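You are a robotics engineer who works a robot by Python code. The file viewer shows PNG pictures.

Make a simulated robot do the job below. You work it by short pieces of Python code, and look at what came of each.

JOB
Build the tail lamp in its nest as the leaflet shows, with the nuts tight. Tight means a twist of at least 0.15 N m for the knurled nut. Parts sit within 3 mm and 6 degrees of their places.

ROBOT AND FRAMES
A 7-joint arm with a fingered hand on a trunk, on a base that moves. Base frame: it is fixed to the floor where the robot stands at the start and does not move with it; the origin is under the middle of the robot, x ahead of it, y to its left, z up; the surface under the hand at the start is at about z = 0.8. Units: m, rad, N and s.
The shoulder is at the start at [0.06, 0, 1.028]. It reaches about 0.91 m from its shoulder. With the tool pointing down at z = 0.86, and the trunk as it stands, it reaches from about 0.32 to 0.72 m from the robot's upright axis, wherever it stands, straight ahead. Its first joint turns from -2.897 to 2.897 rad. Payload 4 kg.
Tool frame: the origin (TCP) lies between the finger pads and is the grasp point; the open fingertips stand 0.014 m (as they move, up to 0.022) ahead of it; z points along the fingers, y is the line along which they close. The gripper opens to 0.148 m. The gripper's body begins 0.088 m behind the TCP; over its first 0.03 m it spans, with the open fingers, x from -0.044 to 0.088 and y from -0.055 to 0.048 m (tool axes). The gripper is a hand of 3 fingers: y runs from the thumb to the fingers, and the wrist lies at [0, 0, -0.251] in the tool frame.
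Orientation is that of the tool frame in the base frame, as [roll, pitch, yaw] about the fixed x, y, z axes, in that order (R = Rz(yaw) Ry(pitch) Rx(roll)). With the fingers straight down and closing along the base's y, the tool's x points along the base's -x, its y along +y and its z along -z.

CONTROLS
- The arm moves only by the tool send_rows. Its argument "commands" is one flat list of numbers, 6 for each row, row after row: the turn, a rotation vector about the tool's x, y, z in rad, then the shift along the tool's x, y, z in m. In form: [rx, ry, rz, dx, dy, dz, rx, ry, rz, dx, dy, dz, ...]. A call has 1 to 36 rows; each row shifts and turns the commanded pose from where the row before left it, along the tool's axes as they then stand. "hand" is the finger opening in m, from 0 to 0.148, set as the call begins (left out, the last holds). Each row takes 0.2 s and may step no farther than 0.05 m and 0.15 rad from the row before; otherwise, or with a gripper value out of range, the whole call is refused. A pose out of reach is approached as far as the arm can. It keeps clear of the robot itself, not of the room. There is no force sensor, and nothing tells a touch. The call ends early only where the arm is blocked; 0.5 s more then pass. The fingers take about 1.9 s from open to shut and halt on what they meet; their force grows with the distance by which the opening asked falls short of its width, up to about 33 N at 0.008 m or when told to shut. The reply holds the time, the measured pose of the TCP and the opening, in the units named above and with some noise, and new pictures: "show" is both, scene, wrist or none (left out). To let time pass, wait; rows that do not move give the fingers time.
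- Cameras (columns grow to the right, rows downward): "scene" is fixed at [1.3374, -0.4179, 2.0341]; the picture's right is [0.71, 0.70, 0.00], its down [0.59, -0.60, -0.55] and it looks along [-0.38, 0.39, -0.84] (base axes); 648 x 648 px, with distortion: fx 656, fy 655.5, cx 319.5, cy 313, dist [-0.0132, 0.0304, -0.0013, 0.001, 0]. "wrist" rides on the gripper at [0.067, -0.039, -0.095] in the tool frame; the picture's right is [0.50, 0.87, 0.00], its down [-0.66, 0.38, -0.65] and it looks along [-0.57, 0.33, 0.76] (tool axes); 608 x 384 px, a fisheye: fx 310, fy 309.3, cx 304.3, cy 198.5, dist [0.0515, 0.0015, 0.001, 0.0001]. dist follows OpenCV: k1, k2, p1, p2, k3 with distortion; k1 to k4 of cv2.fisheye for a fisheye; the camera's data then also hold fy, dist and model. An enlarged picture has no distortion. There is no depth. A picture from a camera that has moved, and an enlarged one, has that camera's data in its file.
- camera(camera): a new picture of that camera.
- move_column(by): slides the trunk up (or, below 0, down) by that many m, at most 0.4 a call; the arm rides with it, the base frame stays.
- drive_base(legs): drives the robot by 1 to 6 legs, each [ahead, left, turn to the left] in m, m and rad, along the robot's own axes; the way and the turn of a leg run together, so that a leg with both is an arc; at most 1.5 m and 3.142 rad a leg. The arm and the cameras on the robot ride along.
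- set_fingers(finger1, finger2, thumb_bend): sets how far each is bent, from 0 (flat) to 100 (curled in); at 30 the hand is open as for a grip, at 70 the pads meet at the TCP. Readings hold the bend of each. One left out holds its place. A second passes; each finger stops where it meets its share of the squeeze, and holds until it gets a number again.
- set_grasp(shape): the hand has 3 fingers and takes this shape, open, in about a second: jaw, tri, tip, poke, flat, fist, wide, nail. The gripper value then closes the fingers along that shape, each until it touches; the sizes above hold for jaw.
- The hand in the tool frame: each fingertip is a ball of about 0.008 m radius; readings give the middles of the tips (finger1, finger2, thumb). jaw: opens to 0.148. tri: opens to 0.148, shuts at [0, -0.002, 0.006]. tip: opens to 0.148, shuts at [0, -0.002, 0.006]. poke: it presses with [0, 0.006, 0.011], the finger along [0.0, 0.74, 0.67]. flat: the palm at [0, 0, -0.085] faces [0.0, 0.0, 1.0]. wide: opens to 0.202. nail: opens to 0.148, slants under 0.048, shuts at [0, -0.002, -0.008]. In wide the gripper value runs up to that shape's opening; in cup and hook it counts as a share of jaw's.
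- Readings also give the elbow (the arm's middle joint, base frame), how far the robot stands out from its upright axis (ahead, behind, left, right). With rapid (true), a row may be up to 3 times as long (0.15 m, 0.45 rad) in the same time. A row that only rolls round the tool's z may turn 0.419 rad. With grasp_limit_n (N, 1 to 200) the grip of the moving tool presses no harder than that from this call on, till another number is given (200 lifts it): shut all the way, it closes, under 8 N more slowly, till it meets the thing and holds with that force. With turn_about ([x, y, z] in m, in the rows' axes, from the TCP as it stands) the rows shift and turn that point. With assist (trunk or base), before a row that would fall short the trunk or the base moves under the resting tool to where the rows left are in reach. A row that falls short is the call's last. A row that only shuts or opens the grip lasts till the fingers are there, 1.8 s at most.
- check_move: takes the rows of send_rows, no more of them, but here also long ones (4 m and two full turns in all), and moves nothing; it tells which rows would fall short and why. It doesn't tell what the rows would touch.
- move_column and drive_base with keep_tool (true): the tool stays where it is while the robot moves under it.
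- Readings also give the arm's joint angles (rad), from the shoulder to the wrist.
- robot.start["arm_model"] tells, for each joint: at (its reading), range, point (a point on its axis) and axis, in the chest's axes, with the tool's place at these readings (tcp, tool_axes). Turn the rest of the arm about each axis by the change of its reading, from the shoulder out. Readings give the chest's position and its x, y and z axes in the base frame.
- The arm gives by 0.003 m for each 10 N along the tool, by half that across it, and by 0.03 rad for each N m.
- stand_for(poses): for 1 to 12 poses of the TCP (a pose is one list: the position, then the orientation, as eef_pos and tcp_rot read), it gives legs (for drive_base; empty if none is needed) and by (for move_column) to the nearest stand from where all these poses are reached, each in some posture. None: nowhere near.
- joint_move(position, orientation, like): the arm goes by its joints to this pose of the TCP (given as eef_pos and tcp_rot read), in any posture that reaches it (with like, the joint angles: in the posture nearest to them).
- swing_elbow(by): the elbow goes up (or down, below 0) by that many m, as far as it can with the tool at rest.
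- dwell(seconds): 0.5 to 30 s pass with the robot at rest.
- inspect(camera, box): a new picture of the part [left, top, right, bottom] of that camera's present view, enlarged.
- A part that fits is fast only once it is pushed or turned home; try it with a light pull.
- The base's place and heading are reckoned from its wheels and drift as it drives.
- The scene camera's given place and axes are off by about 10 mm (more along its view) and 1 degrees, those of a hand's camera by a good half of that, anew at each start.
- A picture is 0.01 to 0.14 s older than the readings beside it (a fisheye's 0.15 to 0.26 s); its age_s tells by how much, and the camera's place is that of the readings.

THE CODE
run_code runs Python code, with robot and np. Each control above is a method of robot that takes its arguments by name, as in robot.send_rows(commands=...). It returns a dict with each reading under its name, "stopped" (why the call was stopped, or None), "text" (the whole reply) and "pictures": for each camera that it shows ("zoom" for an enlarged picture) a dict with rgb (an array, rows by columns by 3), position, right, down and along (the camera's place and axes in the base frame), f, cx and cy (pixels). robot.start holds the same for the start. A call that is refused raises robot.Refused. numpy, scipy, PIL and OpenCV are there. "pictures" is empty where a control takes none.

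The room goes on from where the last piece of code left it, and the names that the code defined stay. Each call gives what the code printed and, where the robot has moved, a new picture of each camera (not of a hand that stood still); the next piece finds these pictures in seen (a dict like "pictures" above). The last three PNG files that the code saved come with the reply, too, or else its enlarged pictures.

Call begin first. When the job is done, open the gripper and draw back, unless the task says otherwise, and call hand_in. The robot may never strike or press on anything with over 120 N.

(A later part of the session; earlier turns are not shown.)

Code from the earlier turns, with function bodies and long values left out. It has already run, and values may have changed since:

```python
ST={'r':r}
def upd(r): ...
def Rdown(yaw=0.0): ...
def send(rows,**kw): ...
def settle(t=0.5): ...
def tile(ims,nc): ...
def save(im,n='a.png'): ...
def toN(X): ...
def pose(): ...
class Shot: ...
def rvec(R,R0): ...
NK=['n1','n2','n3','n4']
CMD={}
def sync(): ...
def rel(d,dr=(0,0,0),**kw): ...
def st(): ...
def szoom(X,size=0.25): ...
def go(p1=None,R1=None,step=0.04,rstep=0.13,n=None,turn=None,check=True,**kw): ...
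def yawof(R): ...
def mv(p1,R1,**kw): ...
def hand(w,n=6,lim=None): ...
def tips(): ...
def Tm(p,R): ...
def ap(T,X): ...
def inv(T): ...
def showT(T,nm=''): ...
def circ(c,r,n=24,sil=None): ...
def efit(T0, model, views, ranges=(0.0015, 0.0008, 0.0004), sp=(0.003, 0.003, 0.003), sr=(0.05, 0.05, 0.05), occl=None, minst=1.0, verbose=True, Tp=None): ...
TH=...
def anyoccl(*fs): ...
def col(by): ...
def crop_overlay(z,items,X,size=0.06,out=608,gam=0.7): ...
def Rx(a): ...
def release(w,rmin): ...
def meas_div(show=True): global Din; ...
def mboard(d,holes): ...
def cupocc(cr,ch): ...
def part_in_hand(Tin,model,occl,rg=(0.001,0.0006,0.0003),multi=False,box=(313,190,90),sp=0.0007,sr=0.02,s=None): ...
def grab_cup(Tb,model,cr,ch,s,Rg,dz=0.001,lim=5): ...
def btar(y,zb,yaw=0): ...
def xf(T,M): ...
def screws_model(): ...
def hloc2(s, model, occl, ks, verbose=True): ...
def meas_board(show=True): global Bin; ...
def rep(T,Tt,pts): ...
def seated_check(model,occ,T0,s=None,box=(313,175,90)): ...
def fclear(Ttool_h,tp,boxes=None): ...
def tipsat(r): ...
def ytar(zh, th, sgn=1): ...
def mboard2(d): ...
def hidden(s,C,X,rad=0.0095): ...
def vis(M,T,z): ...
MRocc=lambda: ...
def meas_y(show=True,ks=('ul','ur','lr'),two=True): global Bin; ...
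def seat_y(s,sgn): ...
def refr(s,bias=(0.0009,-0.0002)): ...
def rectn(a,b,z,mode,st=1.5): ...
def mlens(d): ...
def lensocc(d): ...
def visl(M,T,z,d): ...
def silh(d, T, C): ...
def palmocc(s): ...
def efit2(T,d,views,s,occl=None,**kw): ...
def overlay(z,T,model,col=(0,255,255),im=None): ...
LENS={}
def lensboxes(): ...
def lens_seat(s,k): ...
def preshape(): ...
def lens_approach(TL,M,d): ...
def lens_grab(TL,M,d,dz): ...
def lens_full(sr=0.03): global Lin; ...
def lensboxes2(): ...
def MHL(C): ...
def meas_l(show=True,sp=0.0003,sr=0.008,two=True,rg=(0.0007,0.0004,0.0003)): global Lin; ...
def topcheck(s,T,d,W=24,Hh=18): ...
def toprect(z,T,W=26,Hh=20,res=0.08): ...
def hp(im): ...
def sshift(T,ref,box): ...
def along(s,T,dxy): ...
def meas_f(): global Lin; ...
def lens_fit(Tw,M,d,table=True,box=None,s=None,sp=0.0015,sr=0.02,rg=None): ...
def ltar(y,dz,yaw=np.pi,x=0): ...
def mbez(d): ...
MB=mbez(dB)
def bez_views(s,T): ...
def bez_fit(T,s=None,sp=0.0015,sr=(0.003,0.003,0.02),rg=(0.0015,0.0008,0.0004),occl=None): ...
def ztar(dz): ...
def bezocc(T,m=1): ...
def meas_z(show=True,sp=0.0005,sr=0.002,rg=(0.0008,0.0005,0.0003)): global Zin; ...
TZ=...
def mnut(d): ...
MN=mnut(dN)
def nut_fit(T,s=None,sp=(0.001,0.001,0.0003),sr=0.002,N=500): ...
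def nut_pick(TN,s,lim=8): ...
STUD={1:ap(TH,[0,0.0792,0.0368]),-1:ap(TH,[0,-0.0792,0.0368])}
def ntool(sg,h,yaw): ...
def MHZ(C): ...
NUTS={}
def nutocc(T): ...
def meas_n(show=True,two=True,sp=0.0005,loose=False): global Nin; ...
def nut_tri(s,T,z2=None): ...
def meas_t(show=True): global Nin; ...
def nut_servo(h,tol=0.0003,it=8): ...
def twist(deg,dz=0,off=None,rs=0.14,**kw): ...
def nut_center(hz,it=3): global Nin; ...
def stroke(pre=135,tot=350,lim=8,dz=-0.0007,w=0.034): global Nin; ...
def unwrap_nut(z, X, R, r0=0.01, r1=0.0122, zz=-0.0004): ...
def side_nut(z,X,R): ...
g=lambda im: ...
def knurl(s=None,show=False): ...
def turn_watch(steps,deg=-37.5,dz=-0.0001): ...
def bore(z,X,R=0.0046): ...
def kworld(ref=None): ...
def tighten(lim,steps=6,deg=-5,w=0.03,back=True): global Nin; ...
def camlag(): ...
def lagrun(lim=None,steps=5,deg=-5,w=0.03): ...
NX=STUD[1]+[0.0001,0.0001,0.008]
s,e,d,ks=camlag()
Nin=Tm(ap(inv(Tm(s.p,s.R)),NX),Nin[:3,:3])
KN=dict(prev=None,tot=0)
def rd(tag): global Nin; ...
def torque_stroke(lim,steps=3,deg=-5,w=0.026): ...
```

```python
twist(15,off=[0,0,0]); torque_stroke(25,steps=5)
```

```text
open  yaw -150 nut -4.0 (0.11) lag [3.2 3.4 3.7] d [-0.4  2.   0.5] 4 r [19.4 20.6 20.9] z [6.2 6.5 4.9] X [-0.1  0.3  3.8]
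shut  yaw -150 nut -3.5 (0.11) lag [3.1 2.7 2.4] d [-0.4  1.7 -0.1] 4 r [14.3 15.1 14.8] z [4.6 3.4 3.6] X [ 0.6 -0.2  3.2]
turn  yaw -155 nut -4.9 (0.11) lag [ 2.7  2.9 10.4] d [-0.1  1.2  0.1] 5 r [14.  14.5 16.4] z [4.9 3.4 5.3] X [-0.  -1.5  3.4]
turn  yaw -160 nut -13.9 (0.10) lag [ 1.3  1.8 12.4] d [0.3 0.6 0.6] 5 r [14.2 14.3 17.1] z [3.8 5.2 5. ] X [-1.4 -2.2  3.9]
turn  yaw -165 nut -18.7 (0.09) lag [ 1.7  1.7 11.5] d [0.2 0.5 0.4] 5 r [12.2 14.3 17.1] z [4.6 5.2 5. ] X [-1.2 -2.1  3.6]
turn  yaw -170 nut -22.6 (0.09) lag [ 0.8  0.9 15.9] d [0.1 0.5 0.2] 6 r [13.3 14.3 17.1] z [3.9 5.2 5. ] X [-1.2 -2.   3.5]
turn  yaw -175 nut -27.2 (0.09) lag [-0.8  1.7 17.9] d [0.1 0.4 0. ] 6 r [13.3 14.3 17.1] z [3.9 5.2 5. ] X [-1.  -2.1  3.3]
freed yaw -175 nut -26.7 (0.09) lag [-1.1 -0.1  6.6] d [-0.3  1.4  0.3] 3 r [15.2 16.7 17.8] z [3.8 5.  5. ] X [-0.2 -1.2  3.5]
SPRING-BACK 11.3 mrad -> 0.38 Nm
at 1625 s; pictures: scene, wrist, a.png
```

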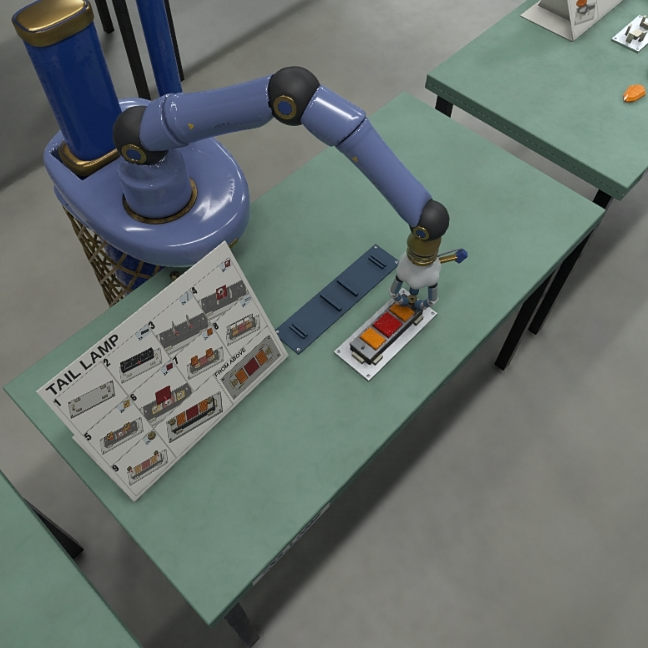

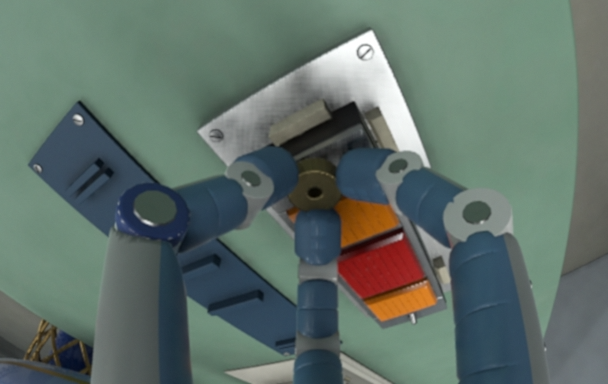

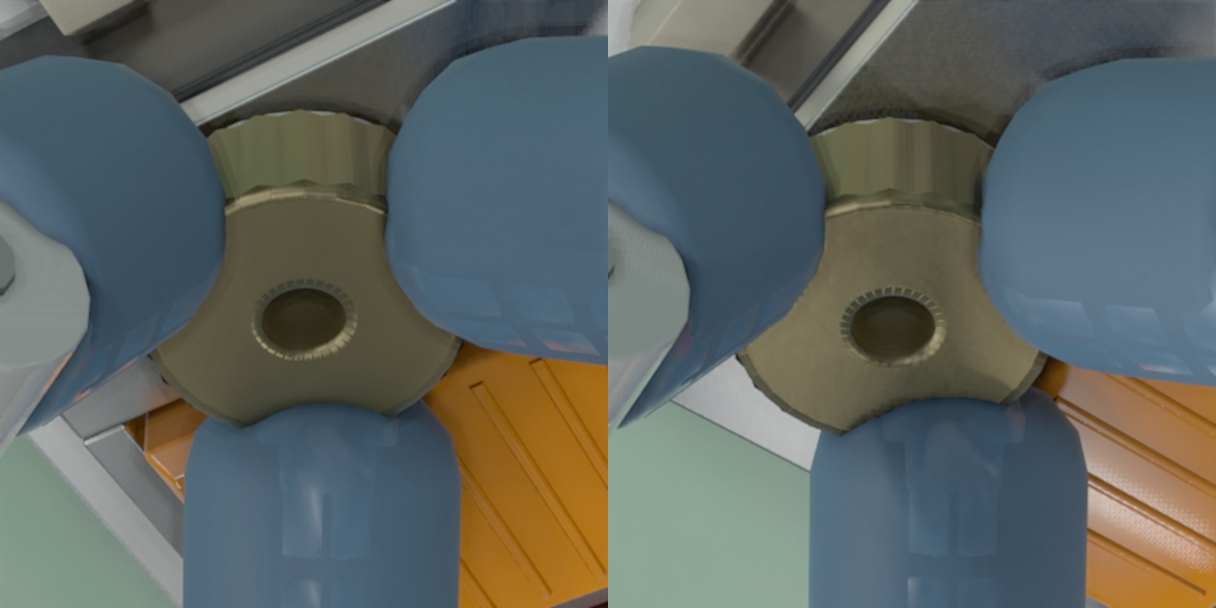

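```python
tips(); rd('now  '); release(0.032,21); rd('open ')
def torque_stroke(lim,steps=3,deg=-5,w=0.032,back=True):
    send([[0]*6]*7,hand=0.0,grasp_limit_n=lim); s,e=rd('shut '); a=s.z['n']['rgb']
    for k in range(steps): twist(deg,off=[0,0,0]); s,e1=rd('turn ')
    b=s.z['n']['rgb']; release(w,21)
    s,e2=rd('freed'); print('SPRING-BACK %.1f mrad -> %.2f Nm'%(e1[2]-e2[2],(e1[2]-e2[2])/30))
    if back: twist(-deg*steps,off=[0,0,0])
    g=lambda im:(255*(im/255.)**0.7).astype(np.uint8); save(tile([g(a),g(b)],2))
twist(-5,off=[0,0,0]); torque_stroke(25,steps=4,back=False)
```

```text
w 0.0244 [66.0, 66.0, 63.0] r [16.5 16.4 16.8] z [5.6 4.8 3.7]
now   yaw -150 nut -25.6 (0.12) lag [ 3.8 -4.  -1.2] d [-0.   2.1 -0.1] 5 r [16.5 17.3 16.8] z [4.6 4.9 3.7] X [-0.1 -0.7  3.2]
w 0.032 [62.0, 62.0, 61.0] r [23.  23.6 23. ] z [6.7 6.2 5.3]
open  yaw -150 nut -25.6 (0.11) lag [ 3.2 -2.3 -0.4] d [-0.3  1.8  0.5] 6 r [23.  23.6 23. ] z [6.7 6.2 5.3] X [ 0.1 -0.4  3.8]
shut  yaw -155 nut -25.8 (0.10) lag [ 1.8 -3.1  1.9] d [0.  1.9 0.1] 5 r [14.7 16.5 14.6] z [5.  5.2 4.8] X [-0.6 -0.4  3.4]
turn  yaw -160 nut -25.6 (0.10) lag [ 1.4 -2.2  7.7] d [ 0.2  1.7 -0.1] 5 r [16.1 15.8 15.4] z [4.6 5.  5.1] X [-0.2 -0.9  3.1]
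turn  yaw -165 nut -26.3 (0.11) lag [ 1.3 -2.9  8.4] d [0.1 1.5 0.1] 6 r [15.2 14.7 15.4] z [5.3 5.  5.1] X [ 0.  -0.9  3.3]
turn  yaw -170 nut -27.1 (0.10) lag [ 0.1 -3.5 12.3] d [-0.3  1.1  0.1] 6 r [14.5 14.6 16.5] z [4.8 5.  5.1] X [ 0.5 -1.3  3.4]
turn  yaw -175 nut -28.8 (0.09) lag [ 0.3 -5.6 14.6] d [-0.4  1.  -0.1] 6 r [16.  14.1 16.5] z [4.8 4.8 5.1] X [ 1.  -1.4  3.2]
w 0.0307 [61.0, 62.0, 62.0] r [24.3 23.2 23.8] z [6.  5.6 5.9]
freed yaw -175 nut -27.9 (0.09) lag [ 1.1 -3.5  7.3] d [-0.3  1.8  0.8] 3 r [24.3 23.8 23.8] z [6.  5.5 5.9] X [ 0.5 -0.4  4.1]
SPRING-BACK 7.3 mrad -> 0.24 Nm
at 1643 s; pictures: scene, wrist, a.png
```

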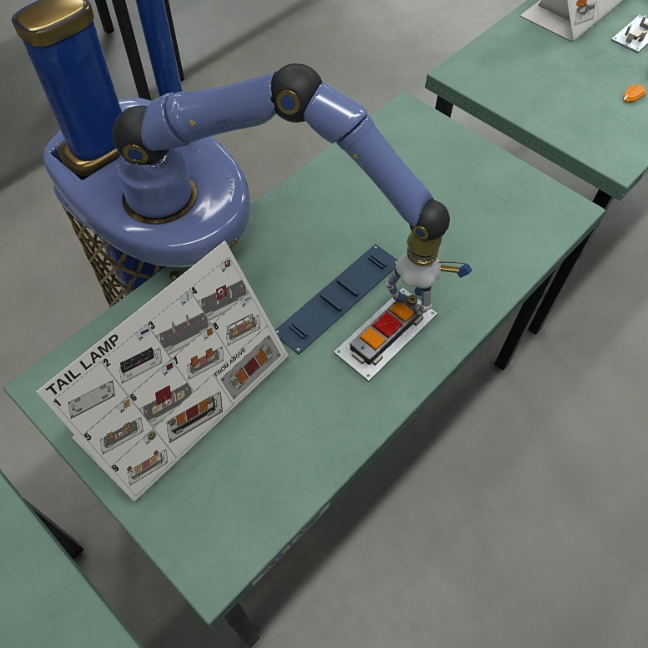

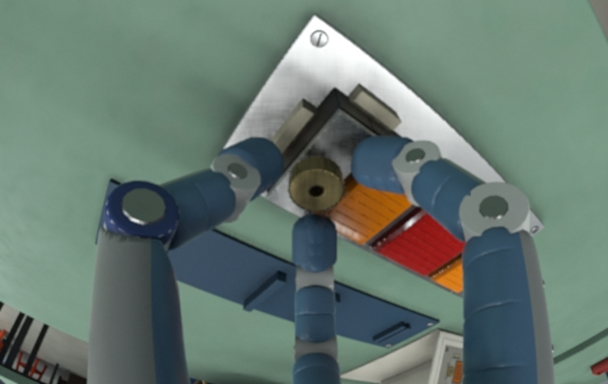

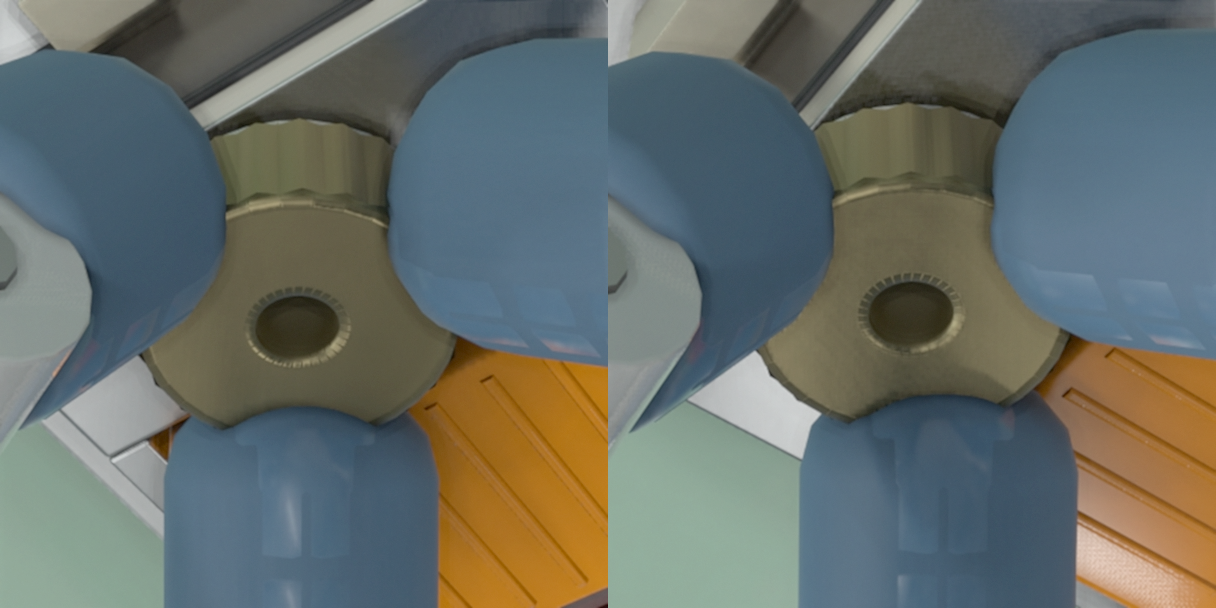

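```python
NUTS[1]=Tm(NX,np.eye(3))
rel([0,0,0.015],step=0.004); rel([0,0,0.05],hand=0.06); col(1.1515-ST['r']['chest position'][2])
mv(np.array([-0.08,-0.05,0.97]),Rdown(0)); st()
upd(robot.drive_base(legs=[[-0.035,0.30,0]])); sync(); print(ST['r']['robot x, y, heading'],ST['r']['stopped'])
go(np.array([-0.09,0.0,0.95]),Rdown(np.radians(-15))); settle()
s=Shot().locate(NK+['r1','r2','r3','r4'],search=0.012); refr(s); st()
save(szoom([-0.449,-0.222,0.81],0.2)['rgb'])
```

```text
t 1650.8 p [-80.7 -48.2 971.4] err [-0.7  1.8  1.4] [ 4. -5.  3.] w 0.0584 q [-0.026, 0.543, 0.309, 1.827, -0.216, 0.798, -1.148] chest 1.1505
[0.3024, 0.3559, 0.001] None
loc ['n1', 'r2', 'r3', 'r4'] rms 0.04 corr [ 2.  -1.7  0.4 -0.3  0.   0.6]
FR {'O': array([0.91890495, 0.22441935, 0.        ]), 'a': np.float64(0.018692114485663765)} check [-0.9  0.2 -0.4]
t 1657.0 p [-89.5   0.8 948.3] err [0. 0. 0.] [0. 0. 0.] w 0.0584 q [0.431, 0.642, 0.204, 1.714, -0.169, 0.803, -1.48] chest 1.1504
at 1657 s; pictures: scene, wrist, a.png
```

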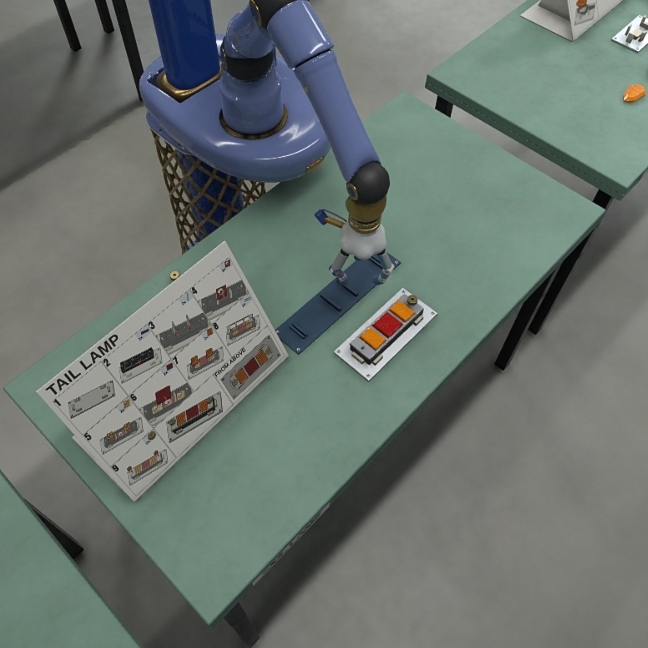

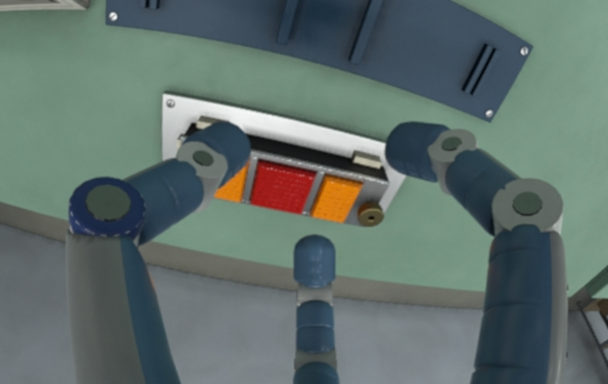

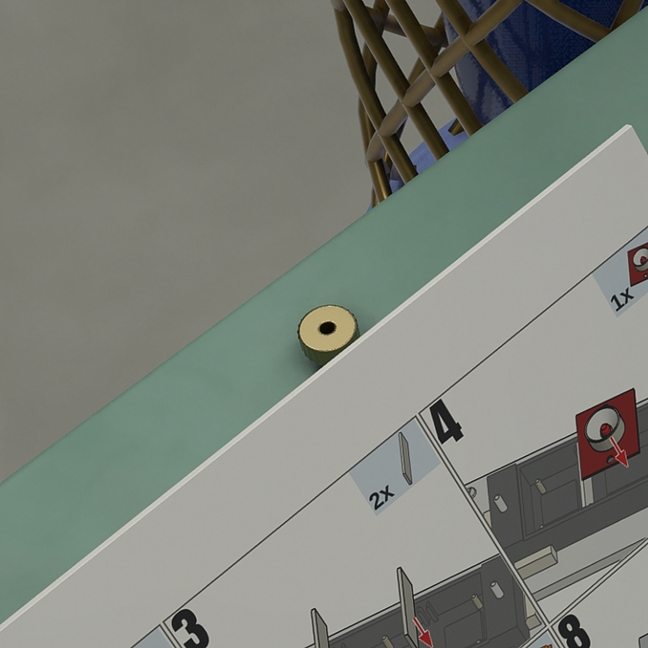

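```python
Rg=Rdown(np.radians(-20)); N1=np.array([-0.449,-0.222,0.8155])
go(np.array([-0.28,-0.01,0.92]),Rg,hand=0.045); go(np.array([-0.40,-0.115,0.91]),Rg,step=0.03); print(toN(ST['r']['elbow']))
go(N1+[0,0,0.08],Rg,step=0.03); go(N1+[0,0,0.035],Rg,step=0.02); settle(); st(); print(toN(ST['r']['elbow']))
s,z,TN,Tin=nut_fit(Tm(N1,np.eye(3)),sp=(0.003,0.003,0.0003),N=1500); showT(TN,'nut1'); save(overlay(z,TN,vis(MN,TN,z)))
```

```text
[-0.48570552 -0.00084116  1.4508    ]
t 1663.1 p [-448.1 -222.8  851.8] err [ 0.9 -0.8  1.3] [ 3.  4. -5.] w 0.0443 q [1.381, 0.663, 0.124, 2.138, -0.229, 0.356, -2.304] chest 1.1504
[-0.50917456 -0.08991807  1.394     ]
scores [7.03, 7.03, 7.03]
nut in tool p [-5.46 -0.1  36.37] rpy [179.83   0.22 159.71]
nut1 p [-443.5  -224.2   815.26] rpy [-0.03  0.02 -0.  ]
at 1664 s; pictures: scene, wrist, a.png
```

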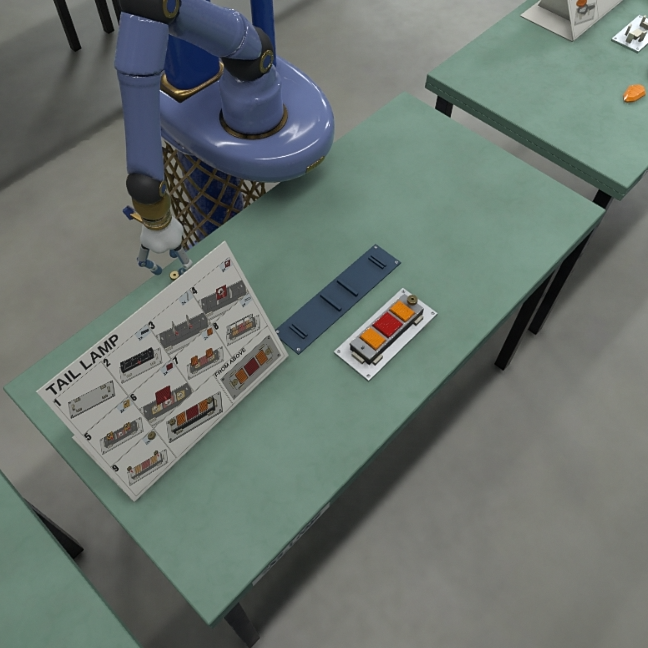

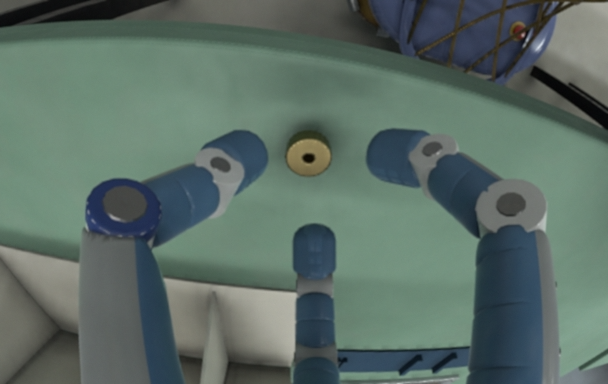

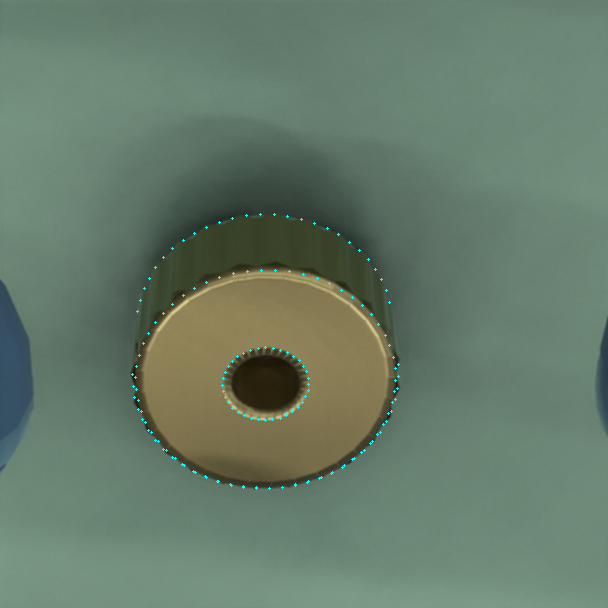

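```python
def nut_pick(TN,s):
    o=s.R@np.array([0.0008,-0.0005,0])
    rel(TN[:3,3]+o+[0,0,0.015]-s.p,step=0.008,hand=0.038); send([[0]*6]*3)
    s,z,TN,Tin=nut_fit(TN); rel(TN[:3,3]+o+[0,0,0.003]-s.p,step=0.004); settle()
    s,z,TN,Tin=nut_fit(TN); return s,z,TN,Tin
s,z,TN,Tin=nut_pick(TN,s); assert np.abs(Tin[:2,3]).max()<0.0025 and -0.0005<Tin[2,3]<0.0045
hand(0.0,8,lim=8); send([[0]*6]*3); s,z,TN,Tin=nut_fit(TN); a=overlay(z,TN,vis(MN,TN,z))
rel([0,0,0.02],step=0.006); settle(); tips(); s=Shot(); s,z,T,Nin=nut_fit(Tm(s.p,s.R)@Tin,s=s,sp=(0.0005,)*3,sr=0.02); st()
save(tile([a,overlay(z,T,vis(MN,T,z))],2))
```

```text
scores [6.91, 6.91, 6.91]
nut in tool p [-1.29  0.64 14.46] rpy [179.87   0.2  159.69]
scores [6.16, 6.16, 6.16]
nut in tool p [-0.98  1.06  2.96] rpy [179.81   0.28 159.7 ]
w 0.018 [66.0, 65.0, 65.0] r [14.6 16.3 15.6] z [5.9 7.  5.7]
scores [6.25, 6.25, 6.25]
nut in tool p [-1.81  0.83  2.19] rpy [179.81   0.27 159.7 ]
w 0.0178 [66.0, 65.0, 65.0] r [15.6 16.3 15.4] z [6.1 7.  4.6]
scores [6.02, 6.0, 6.0]
nut in tool p [-1.87  0.98  1.93] rpy [178.82  -2.66 159.73]
t 1673.5 p [-444.1 -223.9  838.4] err [0.5 0.2 0.8] [ 2.  4. -5.] w 0.0178 q [1.365, 0.705, 0.115, 2.119, -0.241, 0.333, -2.283] chest 1.1504
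at 1673 s; pictures: scene, wrist, a.png
```

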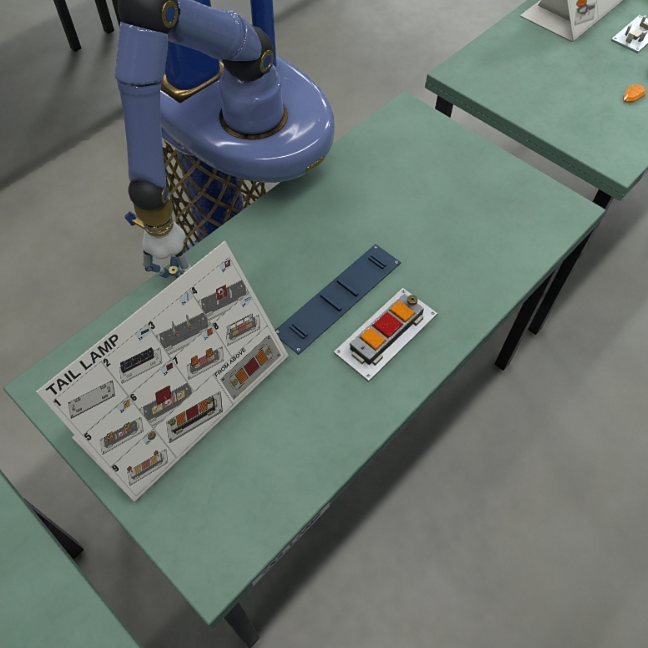

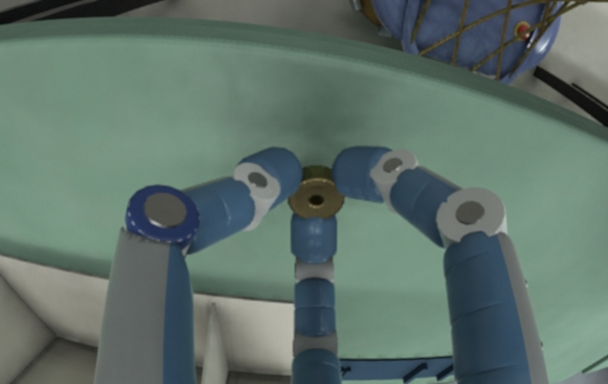

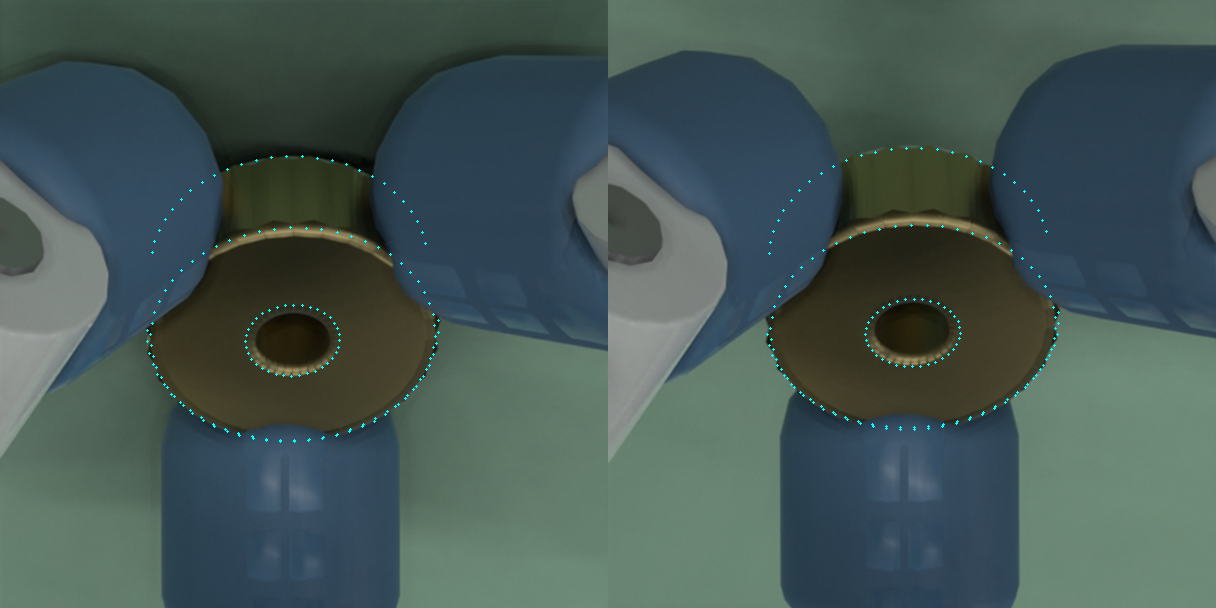

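```python
Nin=Tm(Nin[:3,3]+[0.0009,-0.0005,-0.0014],Rdown(0).T); SG=-1
rel([0,0,0.07],step=0.02); go(np.array([-0.40,-0.115,0.92]),Rg,step=0.03); go(np.array([-0.28,-0.01,0.92]),Rg,step=0.03); go(np.array([-0.08,-0.02,0.93]),Rdown(np.radians(-31)),step=0.03)
p,R=ntool(-1,0.022,-31); go(p+[0,0,0.02],R,step=0.03); go(p,R,step=0.01); settle(); st()
s=Shot(); s.locate(NK+['r1','r2','r3','r4'],search=0.004)
for i,y in enumerate([-0.075,-0.02,0.05]): s.zoom('h%d'%i,[0,y,0.836],0.075)
S=[szoom([0,y,0.836],0.1) for y in (-0.06,0.06)]
for z in S: z['wr']=False
V=[(s,s.z['h%d'%i]) for i in range(3)]; Tn=Tm(s.p,s.R)@Nin
TZ2=efit(TZ,MB,V+[(s,z) for z in S],ranges=(0.0012,0.0007,0.0004),sp=(0.001,0.001,0.0002),sr=(0.001,0.001,0.01),occl=anyoccl(palmocc(s),nutocc(Tn),nutocc(NUTS[1]),*lensboxes2())); showT(TZ,'old'); showT(TZ2,'bezel N')
s.zoom('st',STUD[-1],0.03); z2=szoom(STUD[-1],0.03); z2['wr']=False; MS=circ((0,0,0),1.6,30)
TS=efit(Tm(STUD[-1],np.eye(3)),MS,[(s,s.z['st']),(s,z2)],ranges=(0.0009,0.0005,0.0003),sp=(0.001,0.001,0.0001),sr=(0.0001,)*3); print((TS[:3,3]-STUD[-1])*1e3)
save(tile([crop_overlay(s.z['st'],[(TS,MS),(TZ2,MB)],STUD[-1],0.025),crop_overlay(z2,[(TS,MS),(TZ2,MB)],STUD[-1],0.035)],2))
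```

```text
t 1682.3 p [ -0.6 -81.9 881.3] err [ 1.  -2.4 -0.5] [-1.  2. -5.] w 0.0184 q [0.436, 1.049, 0.133, 1.138, -0.138, 0.967, -1.333] chest 1.1504
loc ['n1', 'n2'] rms 0.01 corr [ 0.4  1.6  0.4  0.8 -0.  -0.9]
efit n 886 med 0.059 sd [0.02 0.04 0.05 0.66 0.93 0.5 ]
old p [ -1.06  -1.08 836.04] rpy [  -0.04    0.28 -179.85]
bezel N p [ -0.79  -0.21 835.79] rpy [  0.05   0.3  179.73]
efit n 54 med 0.129 sd [0.04 0.04 0.06 0.1  0.1  0.1 ]
[-0.0925745   0.43640262  0.11450817]
at 1683 s; pictures: scene, wrist, a.png
```

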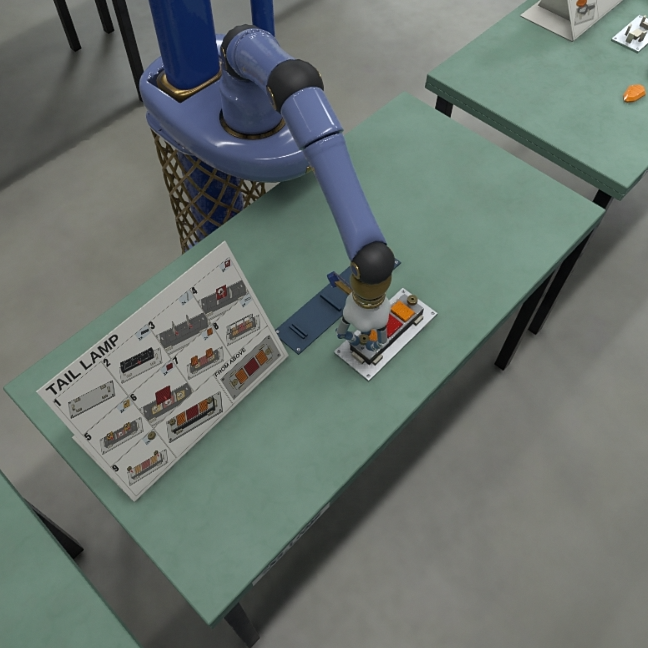

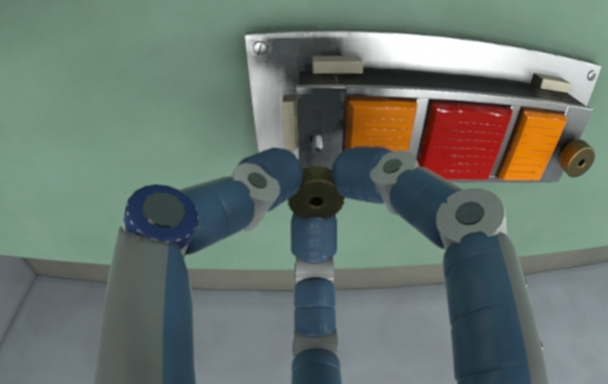

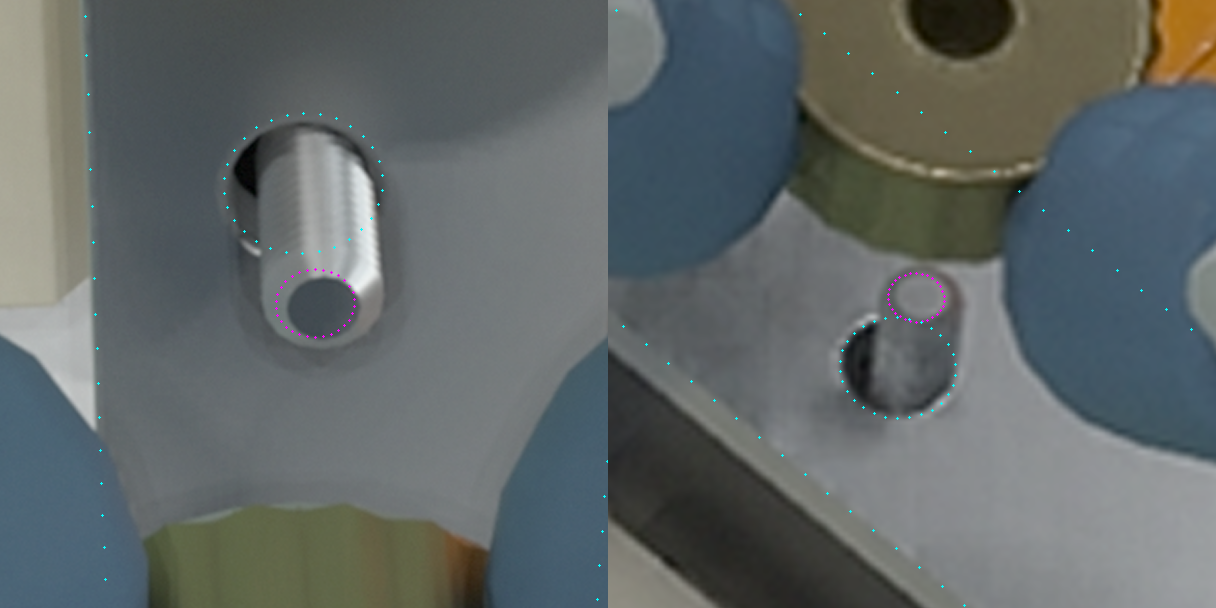

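```python
Dsh=Tm([0.0001,0.0007,0],np.eye(3)); TH=Dsh@TH; TZ=Tm(np.r_[TZ2[:2,3],0.83595],TZ2[:3,:3]); LENS={k:(Dsh@T_,d) for k,(T_,d) in LENS.items()}; STUD[-1]=STUD[-1]+[0,0.0007,0]; NH=0.016
col(-0.004); p,R=ntool(-1,0.0035,-31); go(p+[-0.0013,0.0008,0.003],R,step=0.006); go(p+[-0.0013,0.0008,0],R)
s,T,ok=nut_servo(0.003); print(ok); st()
```

```text
screws ['n1'] corr [ 0.8  1.1 -0.1] Nin [-1.22  0.03  0.61]
  tri miss 0.04 [(np.float64(2.77), np.float64(0.03)), (np.float64(2.77), np.float64(0.03))] Nin [-1.16  0.93  1.07] to stud [0.15 0.51 2.59]
  screws ['n1'] corr [ 0.6  0.4 -0.6] Nin [-1.4   0.63  1.73]
  tri miss 0.05 [(np.float64(2.76), np.float64(0.06)), (np.float64(2.79), np.float64(0.04))] Nin [-1.5   0.78  1.07] to stud [ 0.29 -0.23  2.99]
True
t 1687.9 p [ -2.4 -79.3 864.8] err [ 0.7 -0.8  0.1] [ 4.  2. -5.] w 0.0157 q [0.433, 1.066, 0.127, 1.147, -0.136, 0.939, -1.332] chest 1.147
at 1688 s; pictures: scene, wrist, a.png
```

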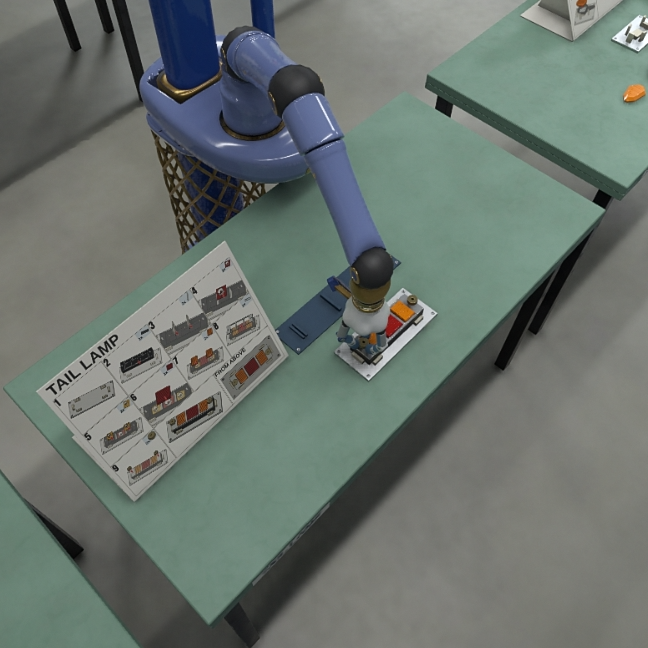

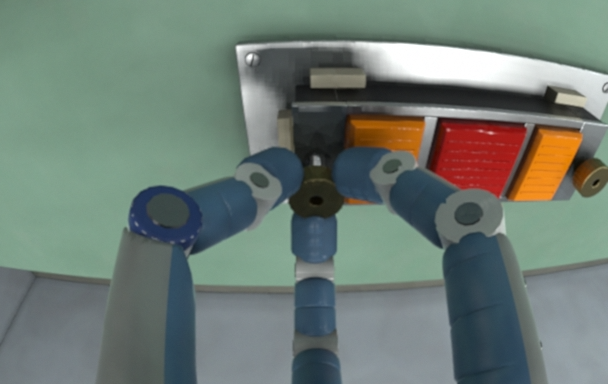

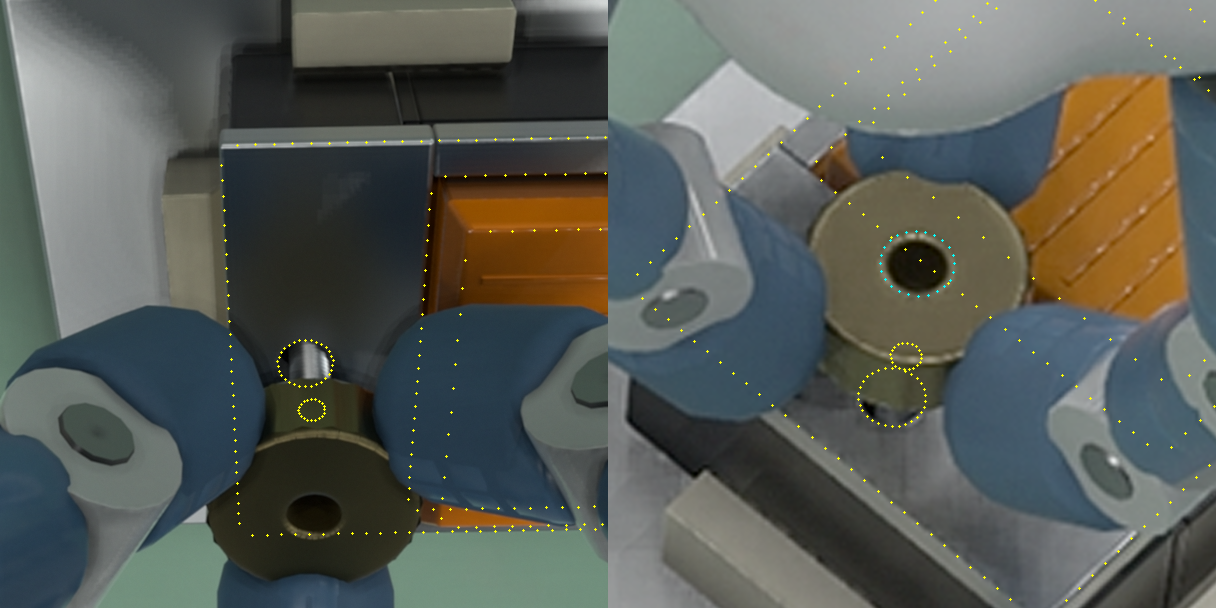

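```python
for dz in [0.003,0.002,0.0015,0.0012]:
    col(-dz); s,T=meas_t(); print('    hand z %.2f'%(s.p[2]*1e3),'cmd %.2f'%(CMD['p'][2]*1e3))
st(); tips()
```

```text
screws [] corr [0.1 0.4 1.5] Nin [-1.34  0.58  1.64]
  tri miss 0.10 [(np.float64(2.75), np.float64(0.05)), (np.float64(2.75), np.float64(0.05))] Nin [-1.27  0.92  0.98] to stud [ 0.03  0.06 -0.4 ]
    hand z 860.88 cmd 861.73
  screws [] corr [ 0.1  0.3 -0.3] Nin [-1.04  0.86  1.05]
  tri miss 0.08 [(np.float64(2.81), np.float64(0.04)), (np.float64(2.75), np.float64(0.05))] Nin [-0.94  0.52  0.73] to stud [-0.68 -0.36 -1.7 ]
    hand z 859.33 cmd 859.73
  screws [] corr [-0.2  1.  -0.3] Nin [-0.92  0.39  1.08]
  tri miss 0.03 [(np.float64(2.81), np.float64(0.04)), (np.float64(2.76), np.float64(0.05))] Nin [-1.1   0.4   0.65] to stud [-0.33 -0.32 -3.04]
    hand z 857.90 cmd 858.23
  screws [] corr [-0.4  1.2 -0.3] Nin [-0.96  0.3   1.21]
  tri miss 0.13 [(np.float64(2.81), np.float64(0.04)), (np.float64(2.79), np.float64(0.03))] Nin [-1.17  0.27  0.86] to stud [-0.01 -0.1  -4.95]
    hand z 856.21 cmd 857.03
t 1694.9 p [ -1.5 -80.  856.5] err [ 1.5 -1.5 -0.5] [ 2.  4. -6.] w 0.0187 q [0.431, 1.072, 0.124, 1.143, -0.134, 0.935, -1.335] chest 1.1426
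w 0.0187 [66.0, 65.0, 65.0] r [16.2 17.7 16. ] z [6.  6.1 4.8]
at 1695 s; pictures: scene, wrist, a.png
```

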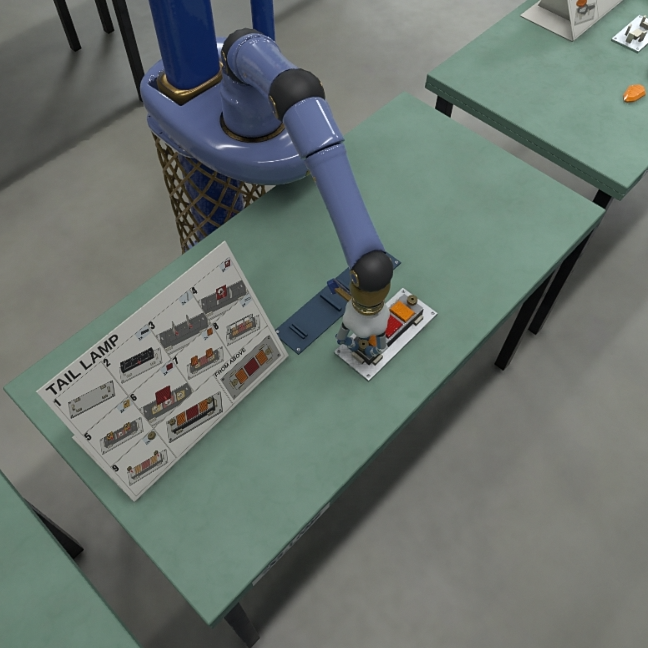

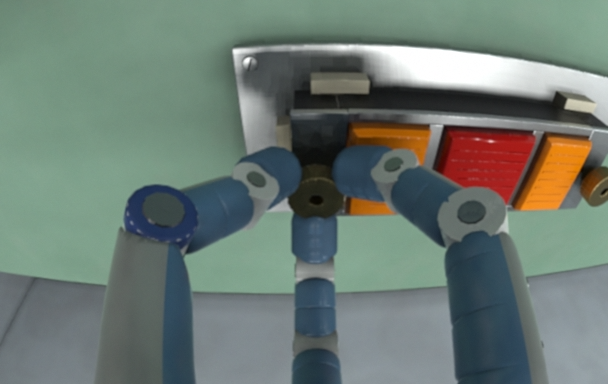

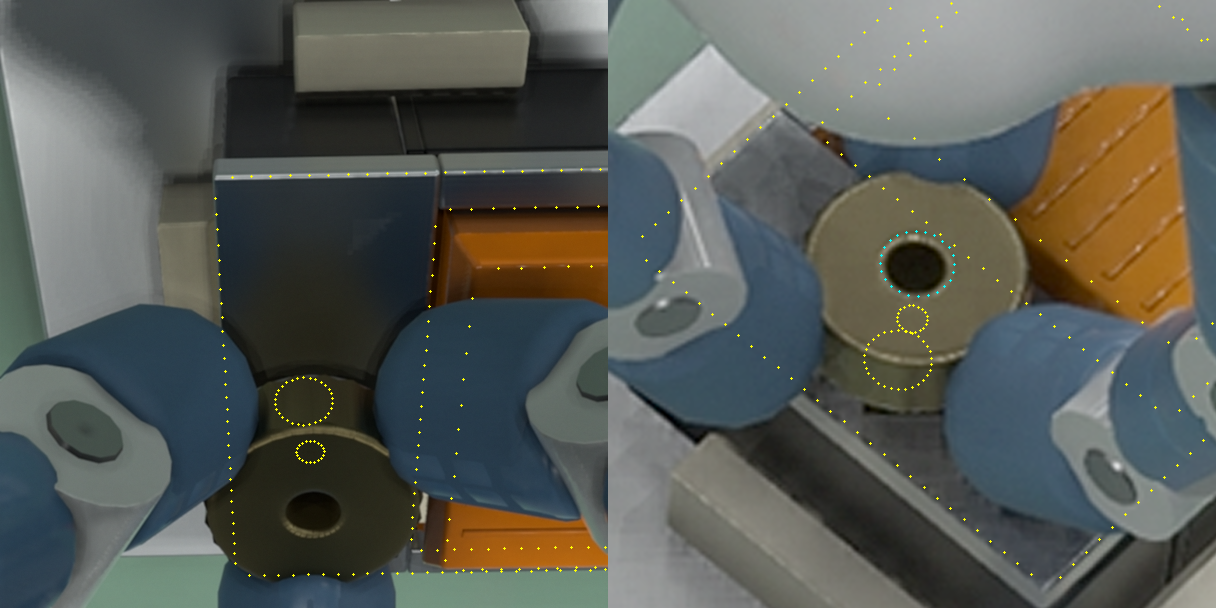

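```python
col(-0.0008); off=Nin[:3,3]*[1,1,0]
twist(90,off=off); st(); twist(-175,dz=-0.0003,off=off); st(); twist(-175,dz=-0.0003,off=off); st(); tips()
release(0.034,22); rel([0,0,0.003]); twist(260,off=off); st()
Nin=Tm(ap(inv(Tm(*pose())),STUD[SG]+[0,0,NH-0.0057]),Nin[:3,:3]); HZ=[]; s,T=nut_center(0.0442,it=2)
```

```text
t 1698.2 p [ -3.7 -81.1 854.8] err [-1.4 -1.  -1.4] [  4.   4. -10.] w 0.0177 q [0.602, 1.114, 0.452, 1.147, -0.487, 0.988, -2.716] chest 1.1394
t 1703.0 p [  0.2 -78.1 856.7] err [ 1.9 -0.4  0.8] [ 6. -1. -3.] w 0.0175 q [0.272, 1.073, -0.173, 1.141, 0.194, 0.941, -0.03] chest 1.1394
t 1707.7 p [ -1.8 -80.2 854.9] err [ 0.3 -0.1 -0.7] [3. 2. 4.] w 0.0182 q [-0.003, 1.204, -0.752, 1.138, 0.808, 1.087, 2.712] chest 1.1397
w 0.0182 [66.0, 66.0, 65.0] r [14.5 16.3 17.6] z [6.3 5.  5.6]
w 0.0344 [61.0, 60.0, 61.0] r [25.1 26.2 25.2] z [6.  6.2 5.7]
t 1717.6 p [ -3.  -78.9 858.6] err [ 0.1 -0.4 -0. ] [-3.  2.  1.] w 0.0326 q [0.436, 1.061, 0.136, 1.155, -0.148, 0.935, -1.332] chest 1.139
  screws ['n4'] corr [-0.4  1.2 -0.4] Nin [-2.11  1.01  3.77]
  tri miss 0.23 [(np.float64(2.83), np.float64(0.03)), (np.float64(2.78), np.float64(0.05))] Nin [-3.23  0.46  4.43] to stud [ 0.5  -0.22 -6.04]
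  screws ['n4'] corr [-0.3  0.9  0.8] Nin [ 0.14 -0.18  3.98]
  tri miss 0.13 [(np.float64(2.83), np.float64(0.03)), (np.float64(2.76), np.float64(0.05))] Nin [ 0.08 -0.29  3.52] to stud [ 0.6  -0.47 -5.72]
NUT top 47.08 tips z 44.61
at 1720 s; pictures: scene, wrist, a.png
```

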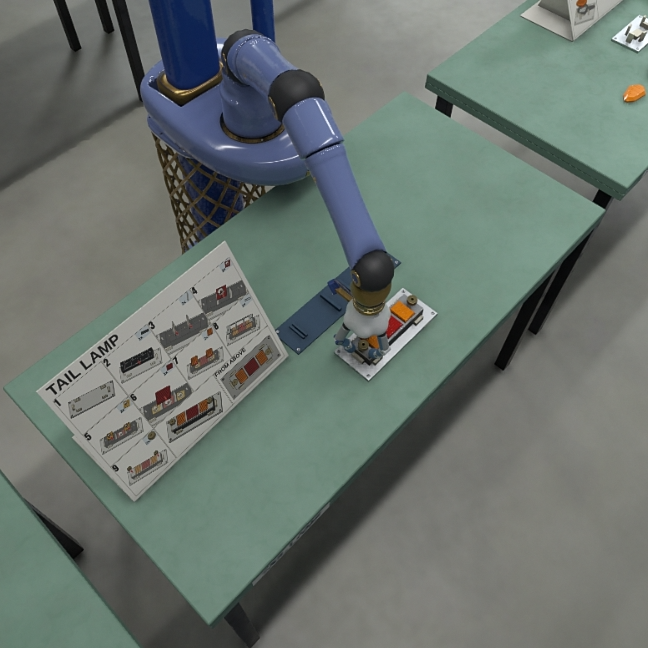

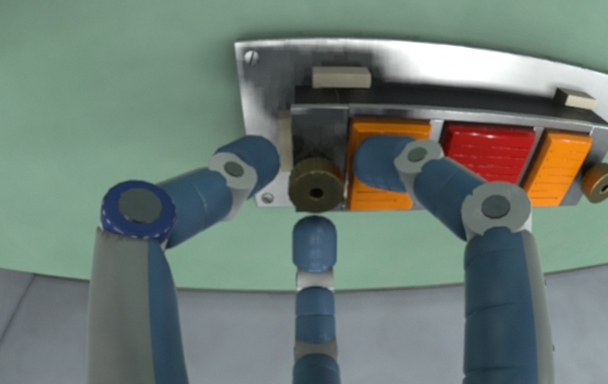

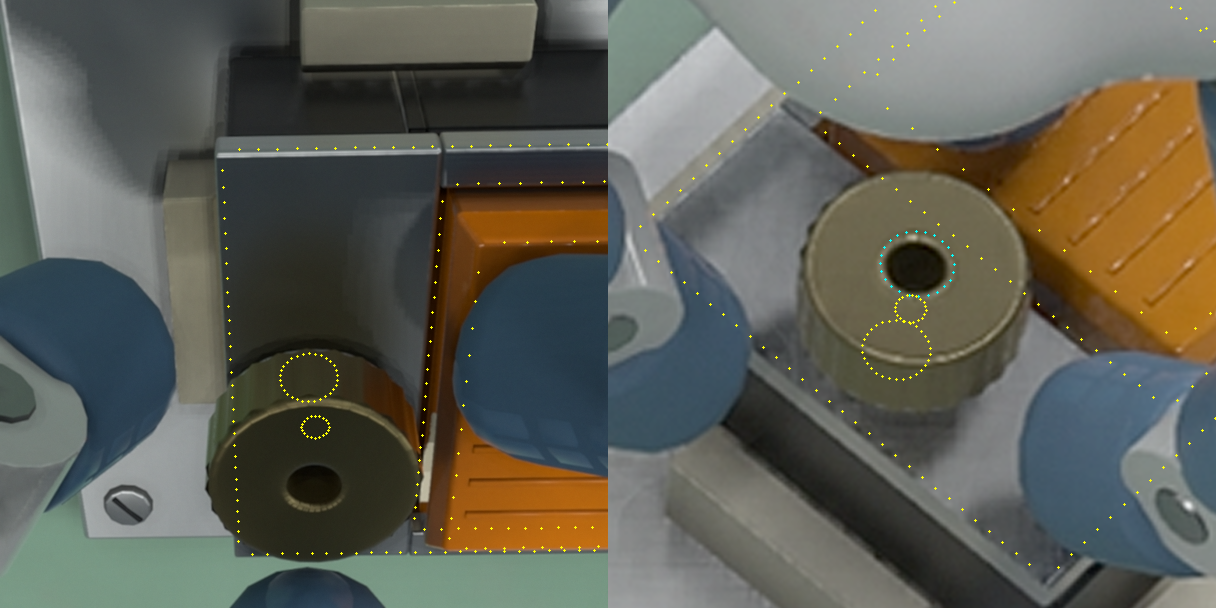

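```python
rel([0,0,-0.0005])
for i in range(2):
    stroke(pre=90,tot=350,dz=-0.0005); s,T=nut_center(0.0438,it=2)
print(np.round(HZ,2))
```

```text
w 0.0153 [65.0, 65.0, 67.0] r [16.  17.  15.4] z [6.3 6.3 6.4]
t 1730.3 p [ -0.8 -80.  857.5] err [-0.8  0.2  0.6] [3. 6. 0.] w 0.0162 q [0.278, 1.077, -0.166, 1.131, 0.18, 0.953, -0.026] chest 1.139
t 1735.7 p [ -1.1 -79.4 857.5] err [-0.6  0.4  0.9] [ 5. -0.  6.] w 0.0162 q [0.002, 1.197, -0.742, 1.134, 0.796, 1.087, 2.714] chest 1.1393
w 0.0162 [65.0, 65.0, 66.0] r [17.5 16.8 15.4] z [5.7 6.5 6.4]
w 0.0342 [61.0, 61.0, 61.0] r [25.5 25.9 24.7] z [6.2 6.5 5.5]
  screws ['n4'] corr [0.4 1.3 0. ] Nin [ 0.27 -0.57  4.51]
  tri miss 0.24 [(np.float64(2.82), np.float64(0.04)), (np.float64(2.79), np.float64(0.05))] Nin [ 0.27 -1.14  4.52] to stud [-0.01 -0.28 -6.57]
  screws ['n4'] corr [-0.4  1.2 -0.3] Nin [0.2  0.56 3.95]
  tri miss 0.26 [(np.float64(2.83), np.float64(0.04)), (np.float64(2.79), np.float64(0.05))] Nin [-0.14  0.75  4.14] to stud [-0.   -0.29 -6.5 ]
  screws ['n4'] corr [-0.1  1.  -0.6] Nin [0.22 0.38 3.92]
  tri miss 0.23 [(np.float64(2.83), np.float64(0.03)), (np.float64(2.79), np.float64(0.04))] Nin [0.03 0.29 3.7 ] to stud [ 0.02 -0.3  -6.57]
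NUT top 46.23 tips z 43.93
w 0.0166 [66.0, 65.0, 66.0] r [16.2 16.9 15.7] z [5.7 4.6 5.8]
t 1759.2 p [  0.2 -79.7 856.2] err [ 0.7 -0.   0.9] [1. 6. 5.] w 0.0152 q [0.269, 1.08, -0.18, 1.129, 0.194, 0.953, -0.038] chest 1.1391
t 1763.9 p [  0.6 -80.2 856.9] err [ 0.5 -0.3  1.9] [ 0.  1. 11.] w 0.0157 q [-0.005, 1.204, -0.754, 1.14, 0.81, 1.084, 2.705] chest 1.1396
w 0.0157 [66.0, 65.0, 66.0] r [16.2 18.  15. ] z [6.4 5.1 5.1]
w 0.0357 [61.0, 59.0, 61.0] r [25.  29.1 25. ] z [5.8 5.6 6.5]
  screws ['n4'] corr [ 1.1  0.6 -0.3] Nin [0.43 0.35 4.64]
  tri miss 0.08 [(np.float64(2.81), np.float64(0.03)), (np.float64(2.79), np.float64(0.04))] Nin [0.96 0.13 3.41] to stud [-0.06  0.14 -7.14]
  screws ['n4'] corr [0.5 1.1 0.2] Nin [-0.06  0.6   3.98]
  tri miss 0.03 [(np.float64(2.83), np.float64(0.03)), (np.float64(2.81), np.float64(0.05))] Nin [-0.9   1.22  4.44] to stud [ 0.1   0.18 -6.86]
  screws ['n4'] corr [ 0.7  0.8 -0.2] Nin [0.07 0.29 3.85]
  tri miss 0.14 [(np.float64(2.81), np.float64(0.03)), (np.float64(2.79), np.float64(0.05))] Nin [0.37 0.45 3.73] to stud [ 0.03  0.17 -7.31]
NUT top 45.49 tips z 43.22
[47.08 46.23 45.49]
at 1777 s; pictures: scene, wrist, a.png
```

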